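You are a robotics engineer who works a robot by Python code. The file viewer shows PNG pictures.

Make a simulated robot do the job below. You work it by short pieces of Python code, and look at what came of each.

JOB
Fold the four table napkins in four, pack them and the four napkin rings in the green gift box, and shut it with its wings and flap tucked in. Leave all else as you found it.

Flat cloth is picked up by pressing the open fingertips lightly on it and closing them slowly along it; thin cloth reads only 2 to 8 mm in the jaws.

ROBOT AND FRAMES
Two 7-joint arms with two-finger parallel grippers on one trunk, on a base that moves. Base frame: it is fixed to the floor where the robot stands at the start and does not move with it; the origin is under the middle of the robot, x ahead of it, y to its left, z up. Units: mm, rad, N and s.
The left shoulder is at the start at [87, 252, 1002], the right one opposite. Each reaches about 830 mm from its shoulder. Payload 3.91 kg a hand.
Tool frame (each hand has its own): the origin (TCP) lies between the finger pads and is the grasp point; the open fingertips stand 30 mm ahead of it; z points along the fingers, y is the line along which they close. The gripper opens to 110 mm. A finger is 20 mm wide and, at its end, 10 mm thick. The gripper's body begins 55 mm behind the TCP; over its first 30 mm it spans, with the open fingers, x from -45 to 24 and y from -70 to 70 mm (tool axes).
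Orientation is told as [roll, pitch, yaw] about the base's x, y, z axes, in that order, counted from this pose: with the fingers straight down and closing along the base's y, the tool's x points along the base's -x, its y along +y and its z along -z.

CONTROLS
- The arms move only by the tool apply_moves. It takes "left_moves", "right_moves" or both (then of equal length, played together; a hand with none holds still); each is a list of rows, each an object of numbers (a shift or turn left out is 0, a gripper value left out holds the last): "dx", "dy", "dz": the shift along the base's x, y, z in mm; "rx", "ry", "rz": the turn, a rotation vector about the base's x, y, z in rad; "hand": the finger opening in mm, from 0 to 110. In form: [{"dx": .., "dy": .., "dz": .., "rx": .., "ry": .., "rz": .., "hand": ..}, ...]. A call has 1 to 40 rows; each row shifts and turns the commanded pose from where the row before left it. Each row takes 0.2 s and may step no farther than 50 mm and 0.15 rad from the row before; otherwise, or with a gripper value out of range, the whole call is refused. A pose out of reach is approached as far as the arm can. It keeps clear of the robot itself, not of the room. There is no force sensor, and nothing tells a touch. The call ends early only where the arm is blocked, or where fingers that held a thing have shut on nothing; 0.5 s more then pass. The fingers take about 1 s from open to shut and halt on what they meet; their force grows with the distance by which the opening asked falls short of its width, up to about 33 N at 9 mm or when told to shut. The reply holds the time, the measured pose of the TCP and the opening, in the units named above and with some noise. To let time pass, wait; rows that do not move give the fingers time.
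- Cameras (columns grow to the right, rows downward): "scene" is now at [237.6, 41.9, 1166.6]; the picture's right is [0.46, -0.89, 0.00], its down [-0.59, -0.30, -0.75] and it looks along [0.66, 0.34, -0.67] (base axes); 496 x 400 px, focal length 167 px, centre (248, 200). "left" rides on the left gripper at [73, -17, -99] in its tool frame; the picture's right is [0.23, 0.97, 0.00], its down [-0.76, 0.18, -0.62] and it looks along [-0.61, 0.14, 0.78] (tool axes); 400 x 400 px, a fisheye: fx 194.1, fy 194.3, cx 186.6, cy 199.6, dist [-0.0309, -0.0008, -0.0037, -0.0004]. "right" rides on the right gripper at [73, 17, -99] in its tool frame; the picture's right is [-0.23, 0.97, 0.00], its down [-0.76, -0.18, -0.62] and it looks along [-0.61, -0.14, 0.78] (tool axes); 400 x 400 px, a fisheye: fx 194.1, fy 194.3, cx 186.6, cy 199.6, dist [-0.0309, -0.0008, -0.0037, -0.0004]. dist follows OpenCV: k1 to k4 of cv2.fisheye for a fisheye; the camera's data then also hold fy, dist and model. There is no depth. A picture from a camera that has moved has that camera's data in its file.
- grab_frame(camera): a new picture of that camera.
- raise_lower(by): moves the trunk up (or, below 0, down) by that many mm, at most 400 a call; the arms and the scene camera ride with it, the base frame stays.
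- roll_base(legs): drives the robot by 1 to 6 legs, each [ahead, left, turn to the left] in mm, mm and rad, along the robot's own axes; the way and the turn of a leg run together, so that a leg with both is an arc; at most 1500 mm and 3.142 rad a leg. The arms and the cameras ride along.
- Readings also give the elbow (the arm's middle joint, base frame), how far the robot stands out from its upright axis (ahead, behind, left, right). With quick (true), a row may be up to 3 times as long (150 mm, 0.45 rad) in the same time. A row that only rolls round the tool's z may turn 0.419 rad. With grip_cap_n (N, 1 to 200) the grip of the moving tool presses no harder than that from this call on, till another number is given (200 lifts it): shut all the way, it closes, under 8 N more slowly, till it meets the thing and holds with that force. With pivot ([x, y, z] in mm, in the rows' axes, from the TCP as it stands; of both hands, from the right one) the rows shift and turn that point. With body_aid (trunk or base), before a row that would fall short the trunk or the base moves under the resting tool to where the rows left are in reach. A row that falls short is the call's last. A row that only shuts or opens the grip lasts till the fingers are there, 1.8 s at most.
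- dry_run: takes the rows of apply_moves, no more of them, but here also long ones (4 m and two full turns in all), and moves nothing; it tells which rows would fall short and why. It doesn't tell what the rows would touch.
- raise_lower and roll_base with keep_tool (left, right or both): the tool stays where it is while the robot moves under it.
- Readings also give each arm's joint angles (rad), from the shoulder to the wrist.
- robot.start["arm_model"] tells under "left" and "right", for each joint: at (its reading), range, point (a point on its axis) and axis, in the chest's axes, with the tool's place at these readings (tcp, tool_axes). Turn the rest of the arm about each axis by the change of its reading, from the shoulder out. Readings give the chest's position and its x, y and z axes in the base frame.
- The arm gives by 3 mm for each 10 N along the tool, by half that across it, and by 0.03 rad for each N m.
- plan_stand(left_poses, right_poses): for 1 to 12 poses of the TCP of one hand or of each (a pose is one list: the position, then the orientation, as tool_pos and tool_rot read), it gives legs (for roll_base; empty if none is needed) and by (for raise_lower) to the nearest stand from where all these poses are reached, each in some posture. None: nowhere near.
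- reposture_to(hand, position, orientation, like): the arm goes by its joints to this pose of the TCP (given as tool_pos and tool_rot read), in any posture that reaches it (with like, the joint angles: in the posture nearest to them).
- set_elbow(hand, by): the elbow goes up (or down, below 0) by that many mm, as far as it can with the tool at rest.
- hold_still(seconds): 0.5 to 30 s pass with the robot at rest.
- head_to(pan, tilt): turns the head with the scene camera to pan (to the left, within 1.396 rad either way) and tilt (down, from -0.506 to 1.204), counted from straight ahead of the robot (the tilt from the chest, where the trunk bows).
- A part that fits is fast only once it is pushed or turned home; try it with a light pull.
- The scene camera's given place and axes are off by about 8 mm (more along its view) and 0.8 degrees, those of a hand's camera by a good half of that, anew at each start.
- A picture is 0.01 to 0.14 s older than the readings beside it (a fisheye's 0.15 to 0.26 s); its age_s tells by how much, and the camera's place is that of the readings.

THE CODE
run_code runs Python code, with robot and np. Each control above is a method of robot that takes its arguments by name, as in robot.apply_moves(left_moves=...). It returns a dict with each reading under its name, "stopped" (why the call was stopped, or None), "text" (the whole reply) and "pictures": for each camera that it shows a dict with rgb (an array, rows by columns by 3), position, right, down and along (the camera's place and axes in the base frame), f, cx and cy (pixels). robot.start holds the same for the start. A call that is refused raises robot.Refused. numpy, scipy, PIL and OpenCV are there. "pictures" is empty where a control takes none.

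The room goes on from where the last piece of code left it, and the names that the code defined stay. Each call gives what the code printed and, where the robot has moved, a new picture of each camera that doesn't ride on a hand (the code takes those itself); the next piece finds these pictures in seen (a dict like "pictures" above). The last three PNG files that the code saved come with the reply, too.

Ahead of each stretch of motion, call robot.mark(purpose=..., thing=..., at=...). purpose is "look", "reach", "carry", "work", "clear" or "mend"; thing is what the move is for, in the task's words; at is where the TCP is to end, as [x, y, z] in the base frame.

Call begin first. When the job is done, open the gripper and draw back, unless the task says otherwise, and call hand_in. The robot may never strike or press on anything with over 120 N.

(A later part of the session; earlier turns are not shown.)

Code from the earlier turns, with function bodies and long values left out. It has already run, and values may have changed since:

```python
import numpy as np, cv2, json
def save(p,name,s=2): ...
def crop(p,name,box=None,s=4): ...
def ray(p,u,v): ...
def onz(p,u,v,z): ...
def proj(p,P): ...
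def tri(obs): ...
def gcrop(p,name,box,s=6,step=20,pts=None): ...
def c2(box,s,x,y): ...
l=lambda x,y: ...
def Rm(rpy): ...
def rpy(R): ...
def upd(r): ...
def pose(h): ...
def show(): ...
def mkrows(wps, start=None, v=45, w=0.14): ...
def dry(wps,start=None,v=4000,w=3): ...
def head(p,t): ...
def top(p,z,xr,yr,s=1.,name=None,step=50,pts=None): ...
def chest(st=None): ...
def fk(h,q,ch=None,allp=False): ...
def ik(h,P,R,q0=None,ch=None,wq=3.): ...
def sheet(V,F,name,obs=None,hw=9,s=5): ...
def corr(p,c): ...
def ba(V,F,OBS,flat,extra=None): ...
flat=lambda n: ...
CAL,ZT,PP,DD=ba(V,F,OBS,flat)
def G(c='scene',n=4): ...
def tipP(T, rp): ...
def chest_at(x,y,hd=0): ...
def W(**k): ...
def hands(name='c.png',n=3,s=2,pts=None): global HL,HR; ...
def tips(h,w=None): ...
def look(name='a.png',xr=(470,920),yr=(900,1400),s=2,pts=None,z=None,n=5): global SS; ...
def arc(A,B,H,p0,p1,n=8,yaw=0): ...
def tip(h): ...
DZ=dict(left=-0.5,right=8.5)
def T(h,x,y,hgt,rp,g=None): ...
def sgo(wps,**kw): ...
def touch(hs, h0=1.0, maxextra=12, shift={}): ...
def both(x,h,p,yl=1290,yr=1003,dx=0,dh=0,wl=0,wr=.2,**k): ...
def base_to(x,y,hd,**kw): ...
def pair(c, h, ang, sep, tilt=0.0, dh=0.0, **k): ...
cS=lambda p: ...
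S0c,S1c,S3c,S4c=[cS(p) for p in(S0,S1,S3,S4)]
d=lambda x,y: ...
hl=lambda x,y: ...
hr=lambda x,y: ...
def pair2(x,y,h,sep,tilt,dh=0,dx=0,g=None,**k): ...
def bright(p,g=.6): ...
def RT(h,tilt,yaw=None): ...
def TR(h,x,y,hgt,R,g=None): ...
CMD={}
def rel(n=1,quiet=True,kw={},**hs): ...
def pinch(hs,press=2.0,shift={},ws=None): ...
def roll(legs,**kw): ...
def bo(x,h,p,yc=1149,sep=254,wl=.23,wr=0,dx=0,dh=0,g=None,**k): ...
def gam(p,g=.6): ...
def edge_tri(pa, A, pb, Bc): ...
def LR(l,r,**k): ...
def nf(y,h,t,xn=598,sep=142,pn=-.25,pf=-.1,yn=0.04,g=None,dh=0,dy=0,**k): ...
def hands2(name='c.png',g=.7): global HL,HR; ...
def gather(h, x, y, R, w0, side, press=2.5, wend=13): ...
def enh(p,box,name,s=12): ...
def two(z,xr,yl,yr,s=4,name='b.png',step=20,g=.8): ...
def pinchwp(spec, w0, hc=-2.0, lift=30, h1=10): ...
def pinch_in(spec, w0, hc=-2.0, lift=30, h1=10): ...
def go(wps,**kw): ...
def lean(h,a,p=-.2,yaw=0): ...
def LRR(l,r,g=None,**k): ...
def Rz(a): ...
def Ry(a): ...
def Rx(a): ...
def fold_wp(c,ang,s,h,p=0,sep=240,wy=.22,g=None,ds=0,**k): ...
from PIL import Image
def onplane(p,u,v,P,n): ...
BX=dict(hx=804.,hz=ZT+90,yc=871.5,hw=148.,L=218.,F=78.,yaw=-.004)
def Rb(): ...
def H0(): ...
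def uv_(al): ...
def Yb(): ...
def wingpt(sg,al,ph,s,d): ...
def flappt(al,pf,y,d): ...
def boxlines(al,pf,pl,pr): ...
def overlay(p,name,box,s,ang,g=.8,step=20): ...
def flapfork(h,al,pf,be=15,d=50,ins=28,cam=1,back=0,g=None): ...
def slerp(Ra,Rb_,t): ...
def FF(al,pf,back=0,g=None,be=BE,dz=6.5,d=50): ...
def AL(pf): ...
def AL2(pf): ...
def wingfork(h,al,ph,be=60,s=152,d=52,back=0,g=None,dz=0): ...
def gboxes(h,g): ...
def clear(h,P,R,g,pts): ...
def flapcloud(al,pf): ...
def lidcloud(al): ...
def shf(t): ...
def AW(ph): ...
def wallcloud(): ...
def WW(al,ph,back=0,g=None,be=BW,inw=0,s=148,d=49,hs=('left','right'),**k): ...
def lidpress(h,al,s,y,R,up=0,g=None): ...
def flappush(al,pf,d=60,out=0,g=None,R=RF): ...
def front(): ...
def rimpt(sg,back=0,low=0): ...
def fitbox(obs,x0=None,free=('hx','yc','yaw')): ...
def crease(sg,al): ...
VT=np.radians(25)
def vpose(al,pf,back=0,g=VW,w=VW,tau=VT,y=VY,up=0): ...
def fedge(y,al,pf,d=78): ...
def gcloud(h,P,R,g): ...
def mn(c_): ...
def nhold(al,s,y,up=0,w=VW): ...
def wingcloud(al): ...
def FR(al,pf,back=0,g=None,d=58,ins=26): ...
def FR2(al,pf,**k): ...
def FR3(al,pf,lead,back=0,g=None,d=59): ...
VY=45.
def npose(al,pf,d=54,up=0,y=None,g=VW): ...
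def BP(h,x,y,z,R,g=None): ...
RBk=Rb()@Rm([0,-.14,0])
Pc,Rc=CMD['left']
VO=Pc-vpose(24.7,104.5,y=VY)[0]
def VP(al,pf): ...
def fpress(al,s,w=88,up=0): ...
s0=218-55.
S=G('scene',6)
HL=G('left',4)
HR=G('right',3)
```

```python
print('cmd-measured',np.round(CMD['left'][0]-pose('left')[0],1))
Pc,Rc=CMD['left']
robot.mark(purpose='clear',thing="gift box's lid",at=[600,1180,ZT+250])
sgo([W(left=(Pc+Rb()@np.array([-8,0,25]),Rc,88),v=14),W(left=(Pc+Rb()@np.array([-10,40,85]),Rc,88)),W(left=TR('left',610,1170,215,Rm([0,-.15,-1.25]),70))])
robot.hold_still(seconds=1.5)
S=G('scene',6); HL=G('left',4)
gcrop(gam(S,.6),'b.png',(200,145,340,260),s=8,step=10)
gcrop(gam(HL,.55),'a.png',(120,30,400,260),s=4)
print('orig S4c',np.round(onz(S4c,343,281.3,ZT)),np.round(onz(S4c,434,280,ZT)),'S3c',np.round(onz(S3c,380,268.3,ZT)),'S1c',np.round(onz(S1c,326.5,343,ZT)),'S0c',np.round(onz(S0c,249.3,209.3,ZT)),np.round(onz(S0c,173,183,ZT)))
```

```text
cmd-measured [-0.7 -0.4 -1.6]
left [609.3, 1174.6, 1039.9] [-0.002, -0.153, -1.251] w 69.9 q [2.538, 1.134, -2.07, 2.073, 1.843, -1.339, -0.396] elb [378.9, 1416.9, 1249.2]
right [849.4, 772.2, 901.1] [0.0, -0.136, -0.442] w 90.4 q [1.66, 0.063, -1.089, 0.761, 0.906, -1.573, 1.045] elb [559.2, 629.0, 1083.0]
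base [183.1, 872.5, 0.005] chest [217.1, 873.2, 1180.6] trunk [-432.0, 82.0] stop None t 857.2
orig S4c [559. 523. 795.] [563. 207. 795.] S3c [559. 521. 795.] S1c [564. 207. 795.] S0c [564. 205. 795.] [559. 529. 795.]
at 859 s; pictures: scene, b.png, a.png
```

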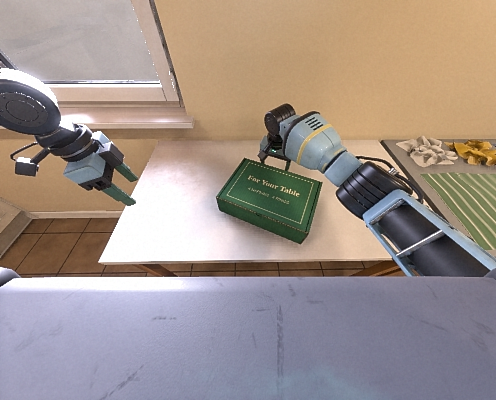

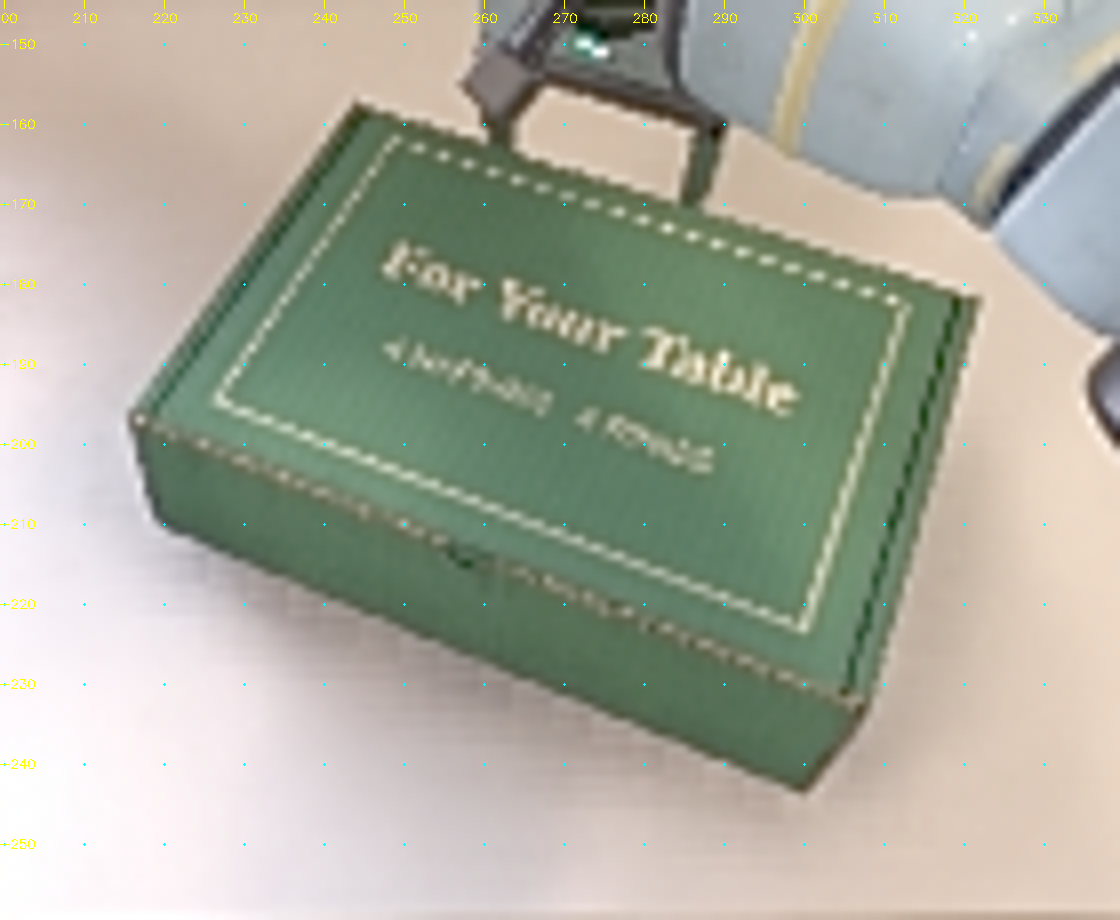

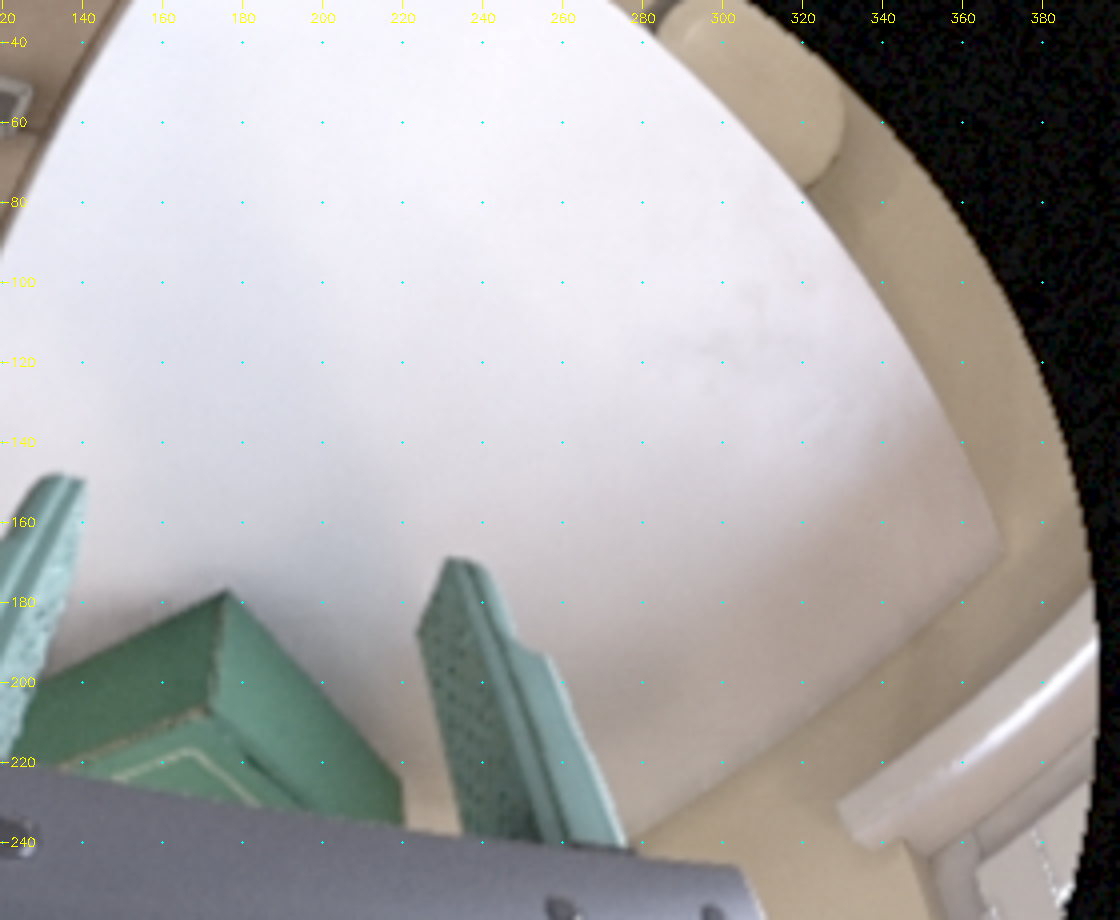

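```python
obs=[(S,(322,181.7),lambda a:rimpt(-1,1)),(S,(300.3,243.7),lambda a:rimpt(-1,0,1)),(S,(219,210),lambda a:rimpt(1,0,1)),(S,(215.6,196.5),lambda a:rimpt(1)),(S,(308.3,232.3),lambda a:rimpt(-1)),(S,(244,157),lambda a:rimpt(1,1)),
     (HL,(176,177),lambda a:rimpt(1,0,1)),(HL,(171.5,206),lambda a:rimpt(1))]
fitbox(obs,[])
C0_=(H0()+Rb()@np.array([-110.,0,0]))[:2]; th0=BX['yaw']; print(np.round(C0_),th0)
def pushpose(C,th,gap=0,h=45,g=110,ln=.2):
    R=Rz(th)@Rx(ln)@RT('right',0); t=np.r_[C,ZT+DZ['right']+h]+Rz(th)@np.array([0,159+10.2+(90-h)*np.tan(ln)+gap,0])
    return (t-30*R[:,2],R,g)
rho=(C0_[0]-671)/(1-np.cos(th0)); print('rho',rho)
arc=[(C0_+rho*np.array([np.cos(th0)-np.cos(t),np.sin(th0)-np.sin(t)]),t) for t in np.linspace(th0,0,6)]
print([(np.round(c_),round(t,2)) for c_,t in arc])
Rr=pose('right')[1]; A=pushpose(C0_,th0,gap=18)
wp=[W(right=BP('right',20,34,0,RBk,90),v=25),W(right=BP('right',5,50,40,slerp(Rr,A[1],.1),100)),W(right=BP('right',-80,150,45,slerp(Rr,A[1],.8),110)),W(right=pushpose(C0_,th0,gap=30,h=112)),W(right=A,v=30)]
pw=[W(right=pushpose(C0_,th0),v=12)]+[W(right=pushpose(c_,t),v=26) for c_,t in arc[1:]]+[W(right=pushpose(np.array([671.,366]),0),v=30)]
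print(dry(wp+pw))
top_=np.array([H0()+Rb()@np.array([x,y,0.]) for x in np.linspace(-221,2,30) for y in np.linspace(-159,159,40)])
pp=[pose('right')]+[w_['right'] for w_ in wp]
for a,b in zip(pp[:-1],pp[1:]):
    print([mn(clear('right',a[0]+(b[0]-a[0])*t,slerp(a[1],b[1],t),110,top_)) for t in(.25,.5,.75,1)])
print(mn(clear('right',*pushpose(C0_,th0),top_)),{k_:round(v_) for k_,v_ in clear('right',*pushpose(C0_,th0),top_).items()})
print('hands',mn(clear('right',*wp[3]['right'],gcloud('left',*pose('left'),70))))
```

```text
{'hx': np.float64(818.737), 'yc': np.float64(752.356), 'yaw': np.float64(-0.42)} [] res [-0.  -0.2  0.6  0.4 -0.   1.1 -0.3  0.6  0.6  0.5 -0.8  0.6  0.2 -0.1
  1.2  1. ]
[718. 797.] -0.4198997066044199
rho 544.4125330839972
[(array([718., 797.]), np.float64(-0.42)), (array([701., 755.]), np.float64(-0.34)), (array([688., 711.]), np.float64(-0.25)), (array([679., 666.]), np.float64(-0.17)), (array([673., 621.]), np.float64(-0.08)), (array([671., 575.]), np.float64(0.0))]
every row is in reach
[('f2', 7), ('f2', 7), ('f2', 7), ('f2', 7)]
[('f1', 9), ('f2', 19), ('f2', 29), ('f2', 38)]
[('f2', 39), ('f2', 40), ('f2', 41), ('f2', 43)]
[('f2', 37), ('f2', 31), ('f2', 27), ('f2', 33)]
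[('f1', 26), ('f2', 24), ('f2u', 21), ('f2u', 18)]
('f2u', 0) {'f1': 18, 'f2': 18, 'f1u': 0, 'f2u': 0, 'body': 34, 'block': 51, 'cam': 48, 'wrist': 101}
hands ('wrist', 172)
at 859 s; pictures: scene
```

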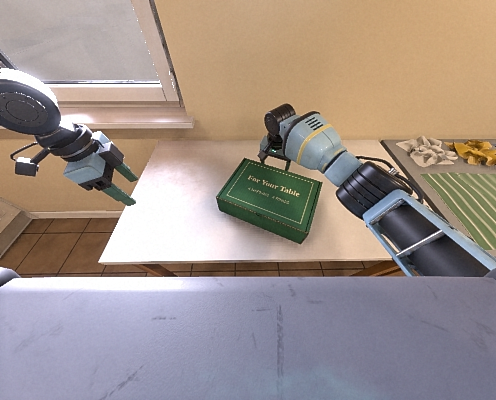

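```python
robot.mark(purpose='reach',thing='green gift box (left wall)',at=[float(x) for x in pushpose(C0_,th0)[0]])
sgo(wp,quiet=True)
robot.mark(purpose='carry',thing='green gift box (slide it back to its place)',at=[float(x) for x in pw[-1]['right'][0]])
sgo(pw[:-1])
S=G('scene',4); HR=G('right',3)
top(gam(S,.7),ZT+90,(480,900),(300,850),2,'a.png')
gcrop(gam(HR,.6),'c.png',(0,0,400,280),s=2.6)
```

```text
left [609.1, 1174.8, 1040.2] [0.002, -0.15, -1.252] w 69.9 q [2.545, 1.133, -2.068, 2.075, 1.843, -1.344, -0.393] elb [380.0, 1417.0, 1248.1]
right [670.9, 747.5, 878.4] [0.002, -0.196, 1.562] w 109.8 q [1.436, 0.593, -1.171, 1.754, 1.246, -1.548, -0.513] elb [493.9, 460.0, 1031.9]
base [183.1, 872.6, 0.005] chest [217.2, 874.0, 1179.4] trunk [-432.0, 82.0] stop None t 866.1
at 866 s; pictures: scene, a.png, c.png
```

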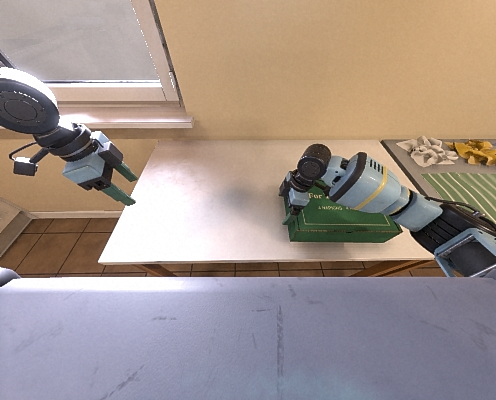

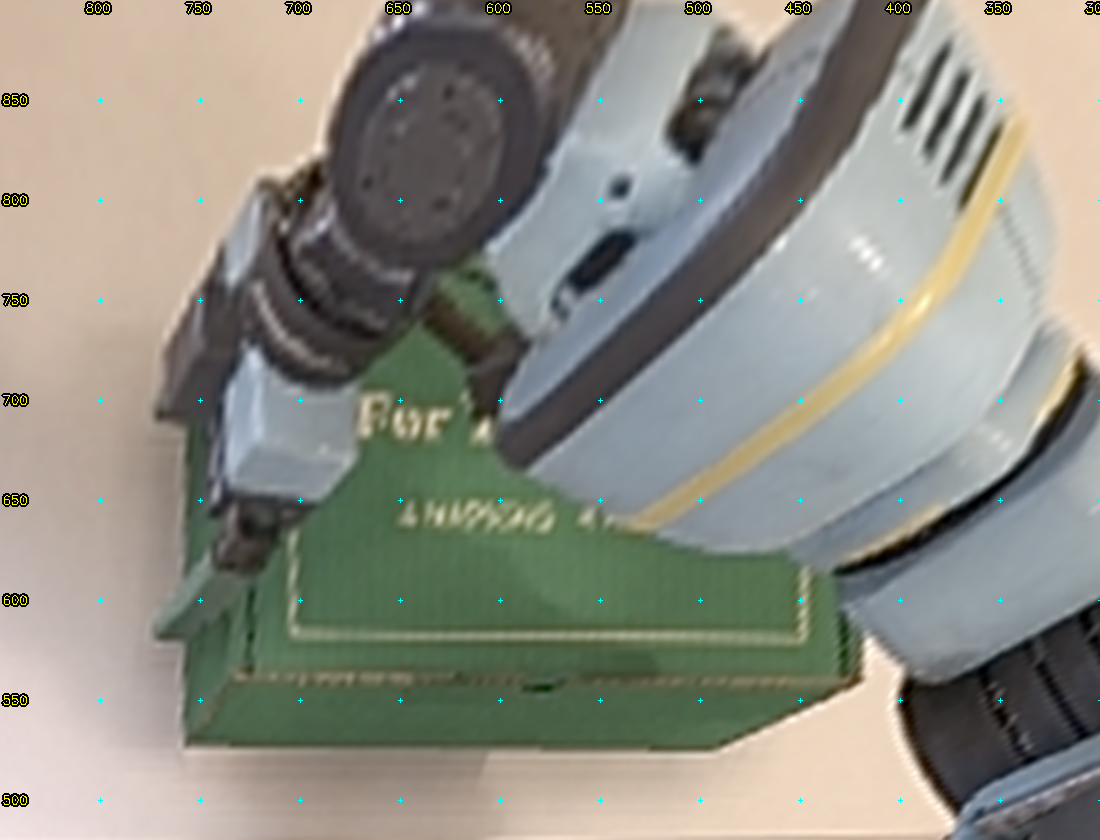

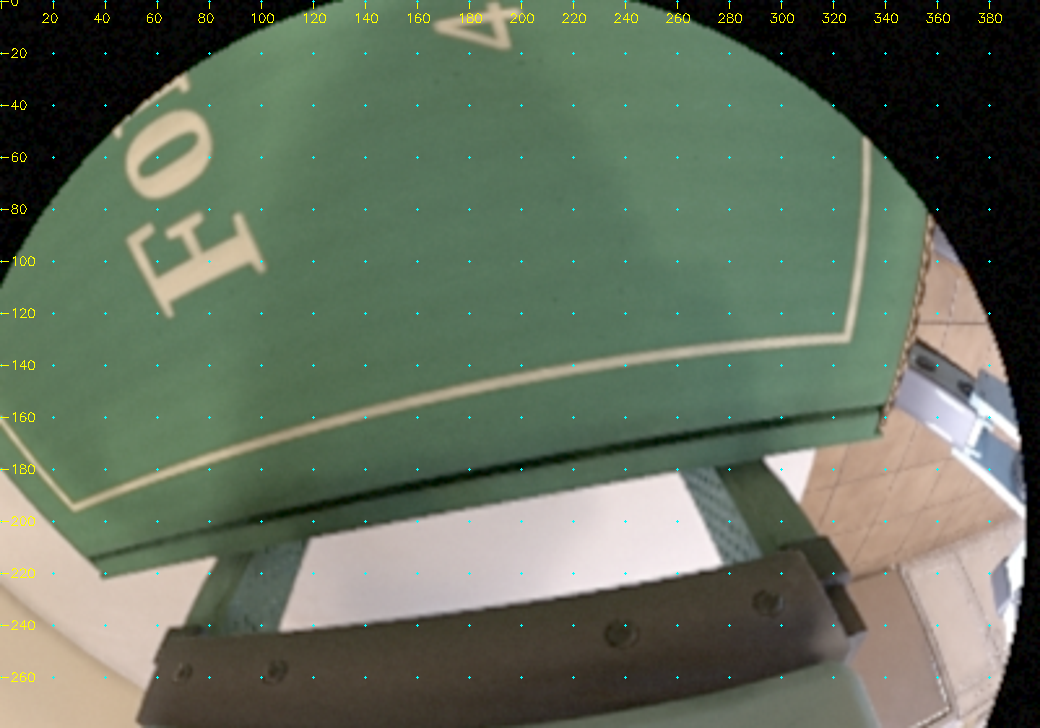

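```python
Cf=np.array([671.,365])
sgo([W(right=pushpose(Cf,0.008),v=28)],quiet=True)
robot.mark(purpose='clear',thing='green gift box',at=[600,610,ZT+260])
sgo([W(right=pushpose(Cf,0.008,gap=18,h=60),v=25),W(right=pushpose(Cf,0.008,gap=45,h=140,g=100)),W(right=TR('right',640,660,215,Rm([0,-.1,1.2]),90))])
robot.hold_still(seconds=2.)
S=G('scene',6); HR=G('right',4)
top(gam(S,.7),ZT+90,(480,900),(120,650),2,'a.png')
gcrop(gam(HR,.6),'c.png',(0,0,400,280),s=2.6)
Image.fromarray(S['rgb']).resize((1488,1200),Image.LANCZOS).save('s.png')
```

```text
left [609.1, 1175.0, 1040.0] [0.002, -0.15, -1.253] w 69.9 q [2.546, 1.133, -2.066, 2.075, 1.843, -1.346, -0.393] elb [380.0, 1417.0, 1248.1]
right [638.3, 657.7, 1048.5] [-0.007, -0.096, 1.199] w 92.0 q [1.789, 0.846, -1.126, 1.99, 1.58, -1.801, -0.075] elb [478.2, 392.0, 1139.1]
base [183.1, 872.6, 0.005] chest [217.6, 873.9, 1179.0] trunk [-432.0, 82.0] stop None t 870.0
at 872 s; pictures: scene, a.png, c.png, s.png
```

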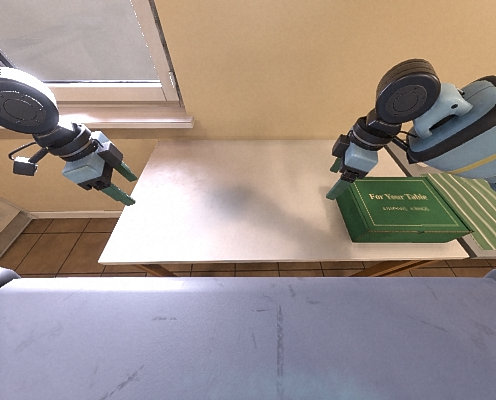

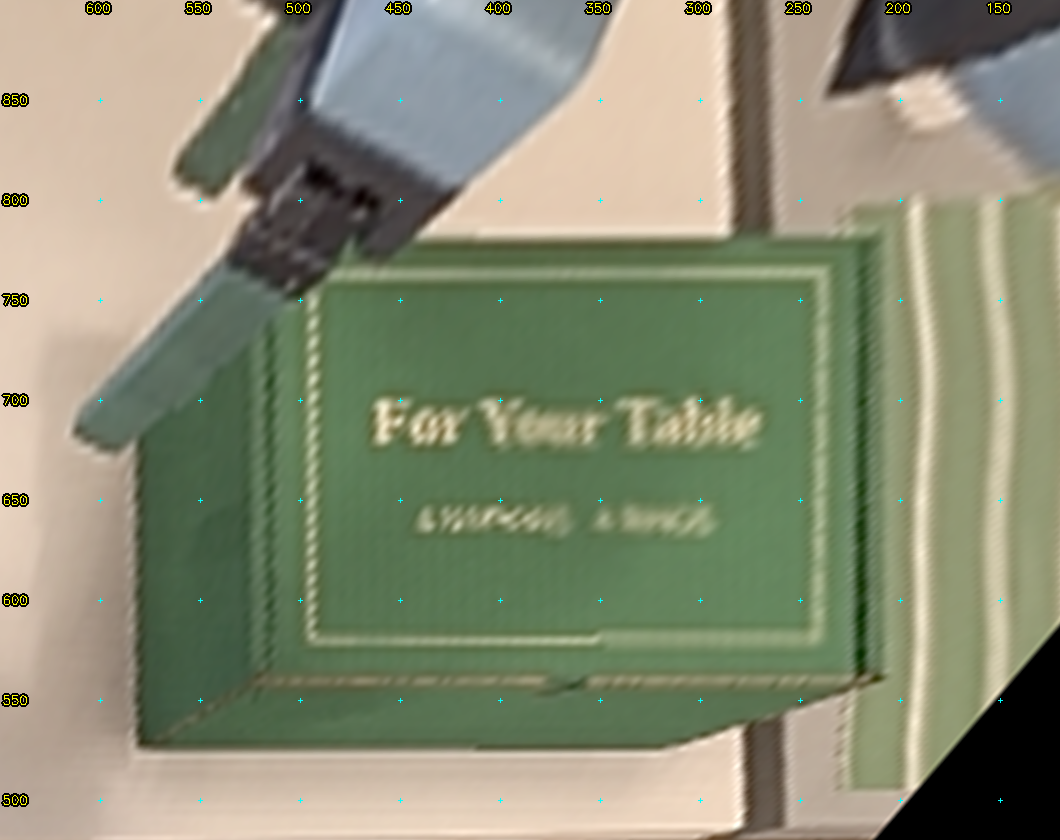

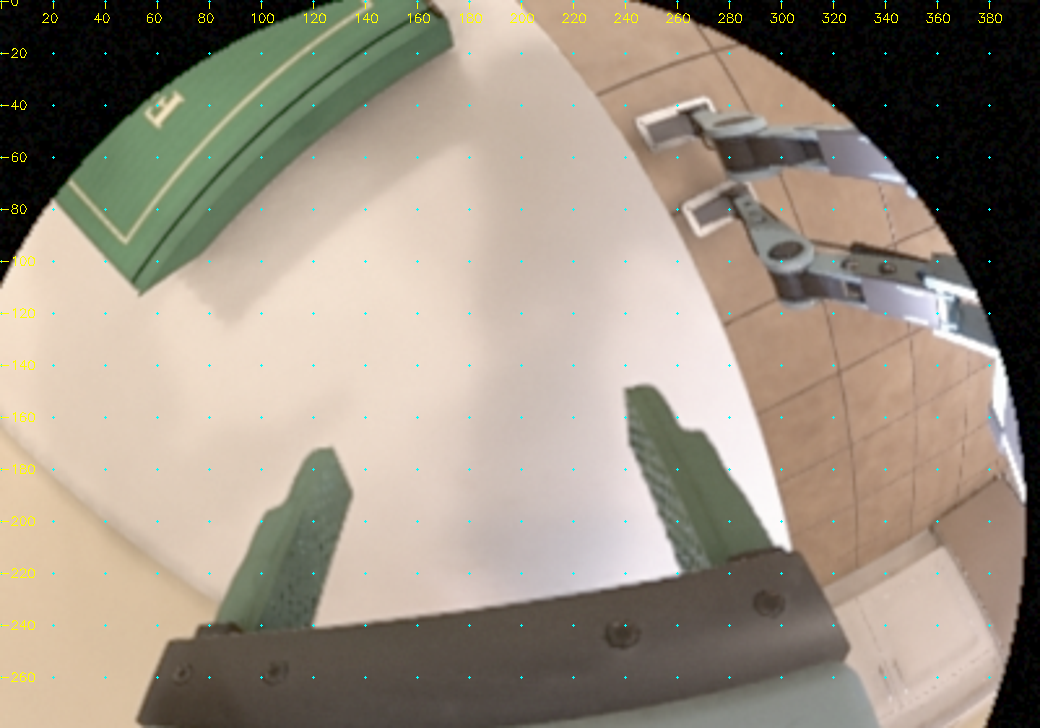

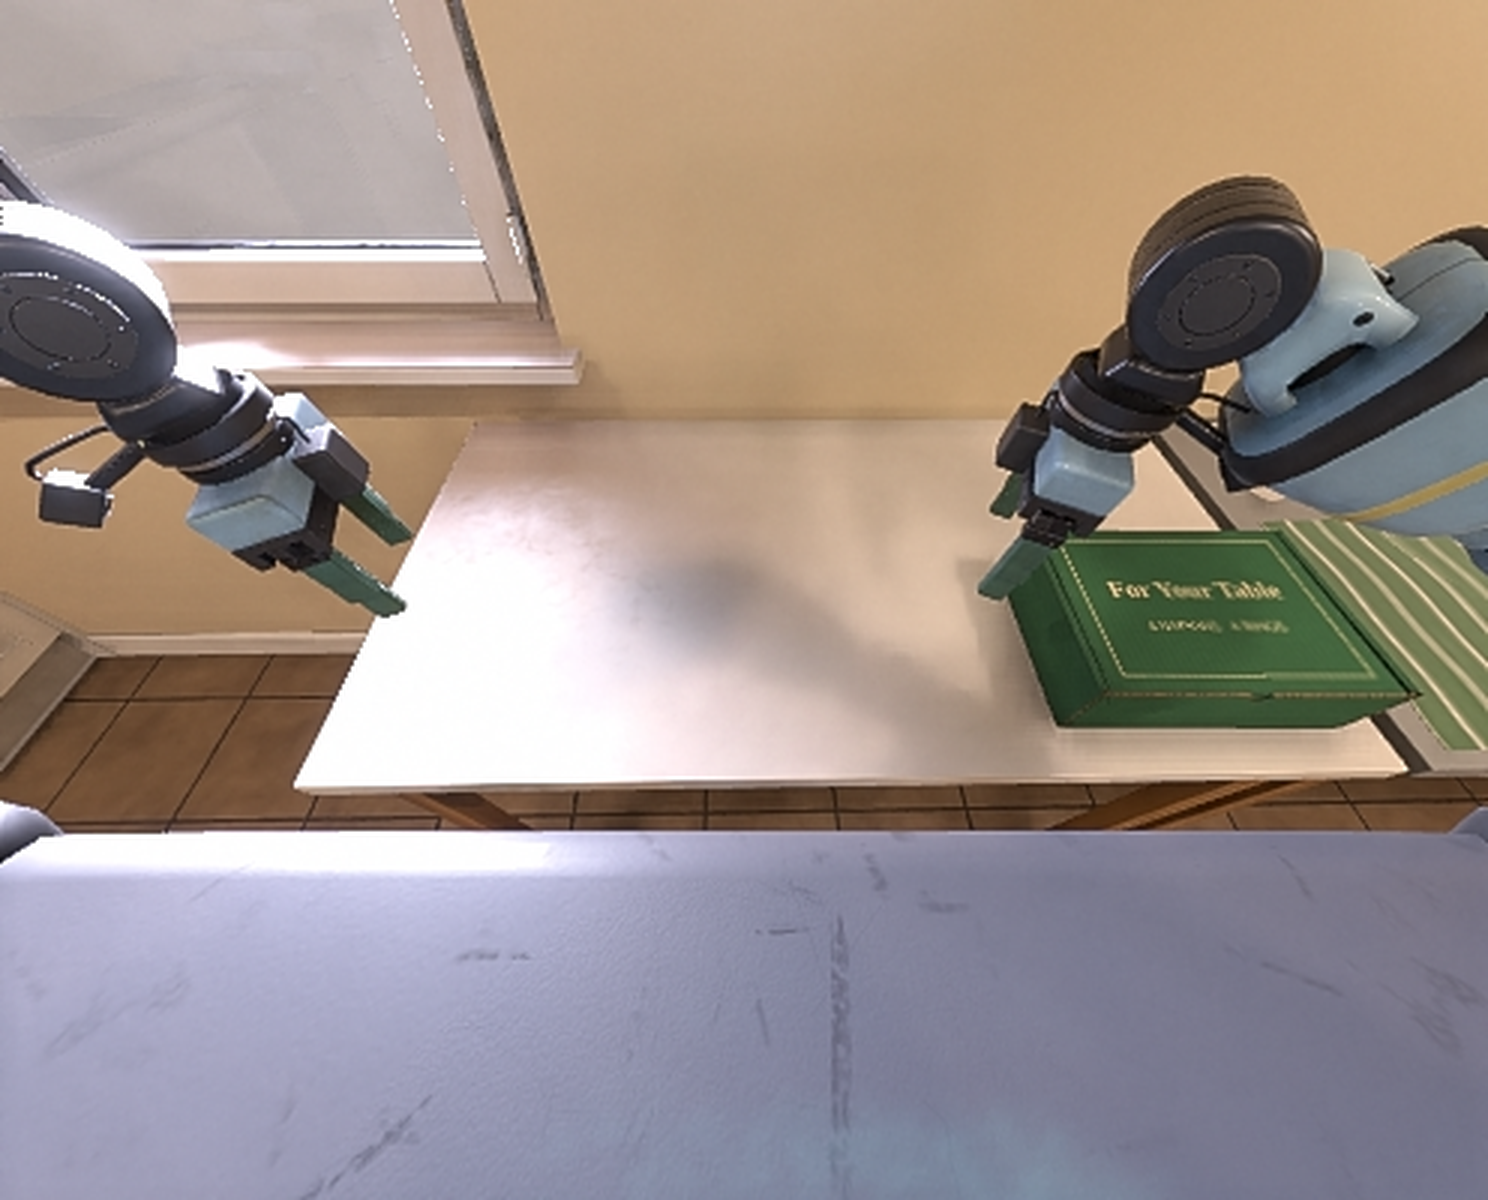

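```python
Sa_=S; HRa=HR
robot.hold_still(seconds=6)
S=G('scene',8); HR=G('right',6)
a=np.array(Image.fromarray(gam(Sa_,.7)['rgb']).crop((335,170,485,250)).resize((1200,640),Image.BICUBIC))
b=np.array(Image.fromarray(gam(S,.7)['rgb']).crop((335,170,485,250)).resize((1200,640),Image.BICUBIC))
Image.fromarray(np.vstack([a,b])).save('a.png')
a=np.array(Image.fromarray(gam(HRa,.6)['rgb']).crop((20,0,190,120)).resize((680,480),Image.BICUBIC))
b=np.array(Image.fromarray(gam(HR,.6)['rgb']).crop((20,0,190,120)).resize((680,480),Image.BICUBIC))
Image.fromarray(np.hstack([a,b])).save('b.png')
show()
```

```text
left [609.1, 1175.0, 1040.0] [0.002, -0.15, -1.253] w 69.9 q [2.546, 1.133, -2.066, 2.075, 1.843, -1.346, -0.393] elb [380.0, 1417.0, 1248.1]
right [638.3, 657.7, 1048.5] [-0.007, -0.096, 1.199] w 92.0 q [1.789, 0.846, -1.126, 1.99, 1.58, -1.801, -0.075] elb [478.2, 392.0, 1139.1]
base [183.1, 872.6, 0.005] chest [217.6, 873.9, 1179.0] trunk [-432.0, 82.0] stop None t 870.0
at 878 s; pictures: scene, a.png, b.png
```

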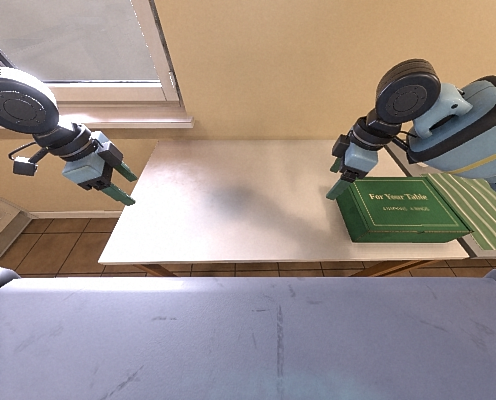

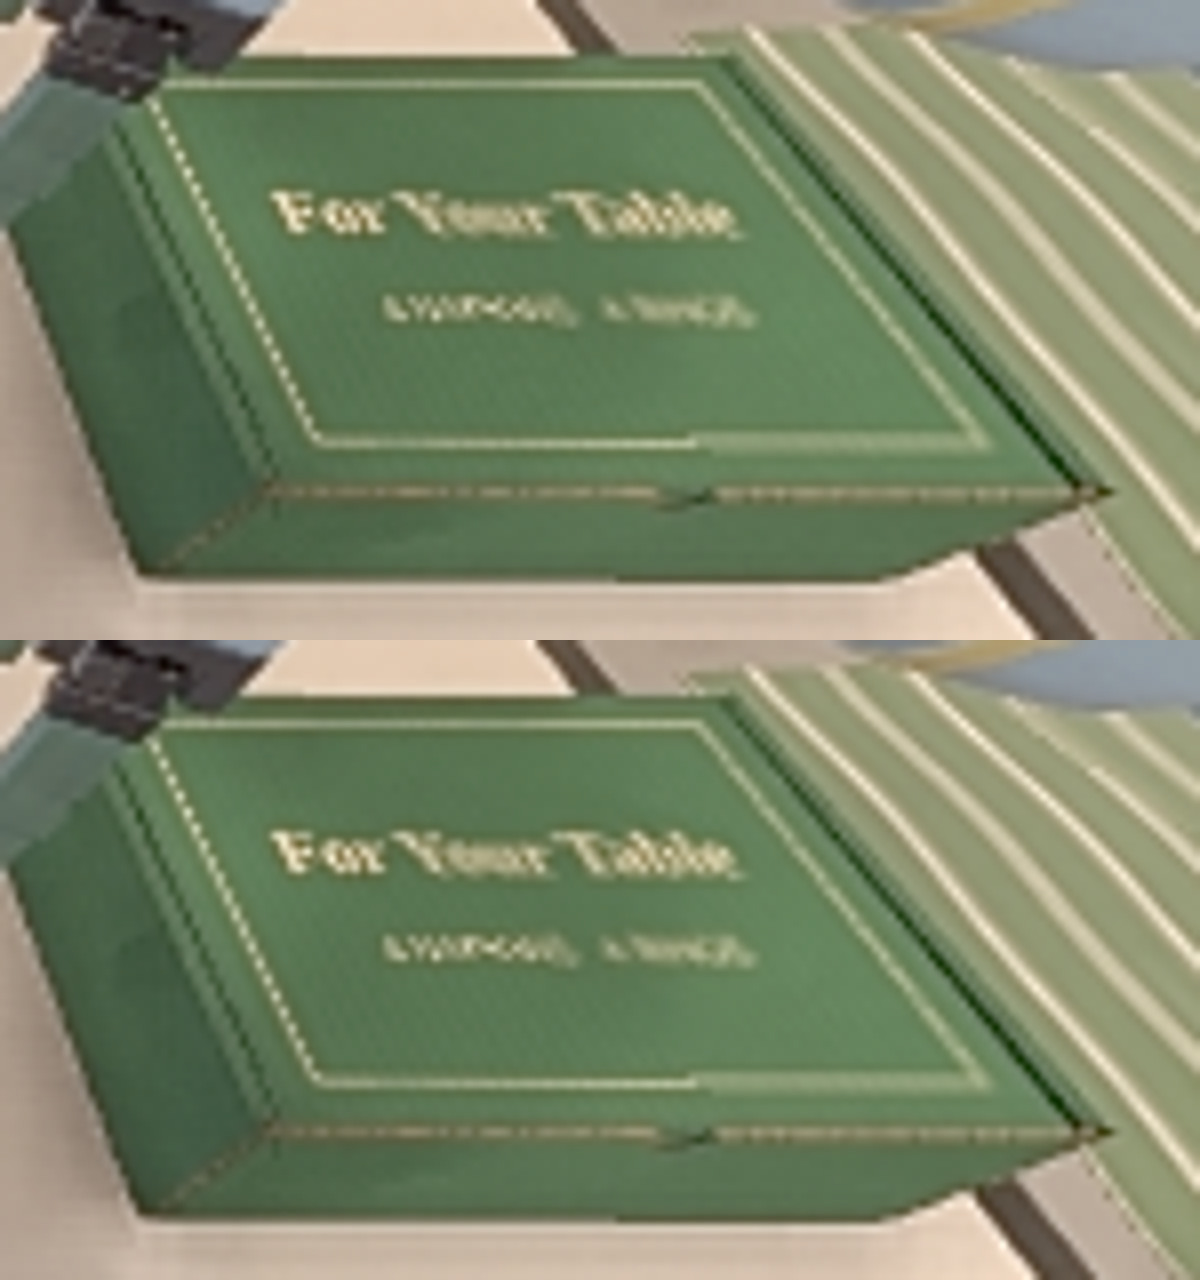

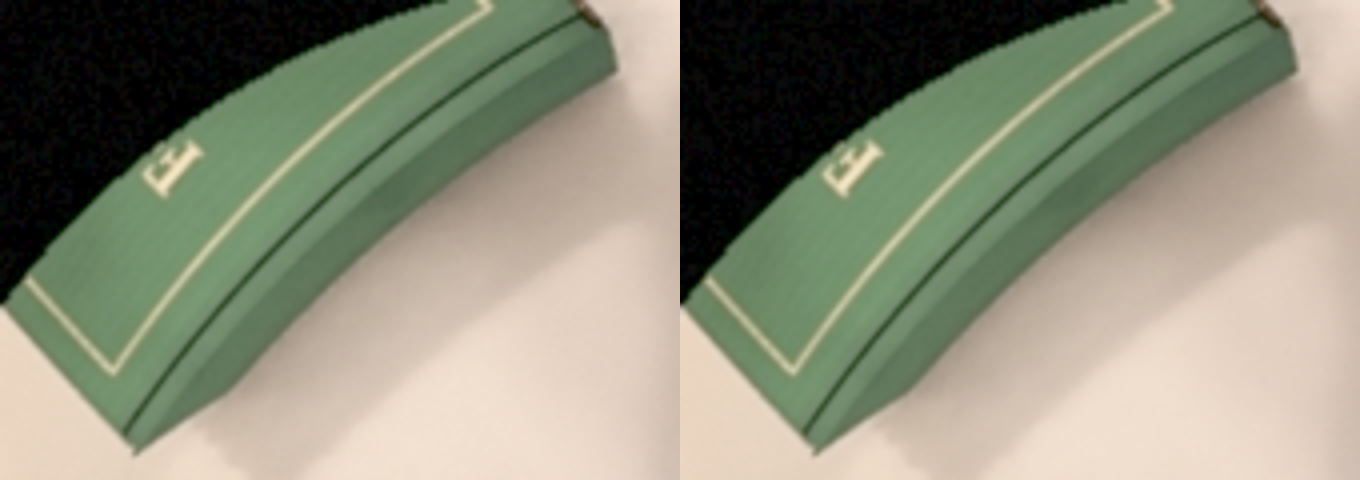

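Request:
hand_in()

```text
Handed in.
```

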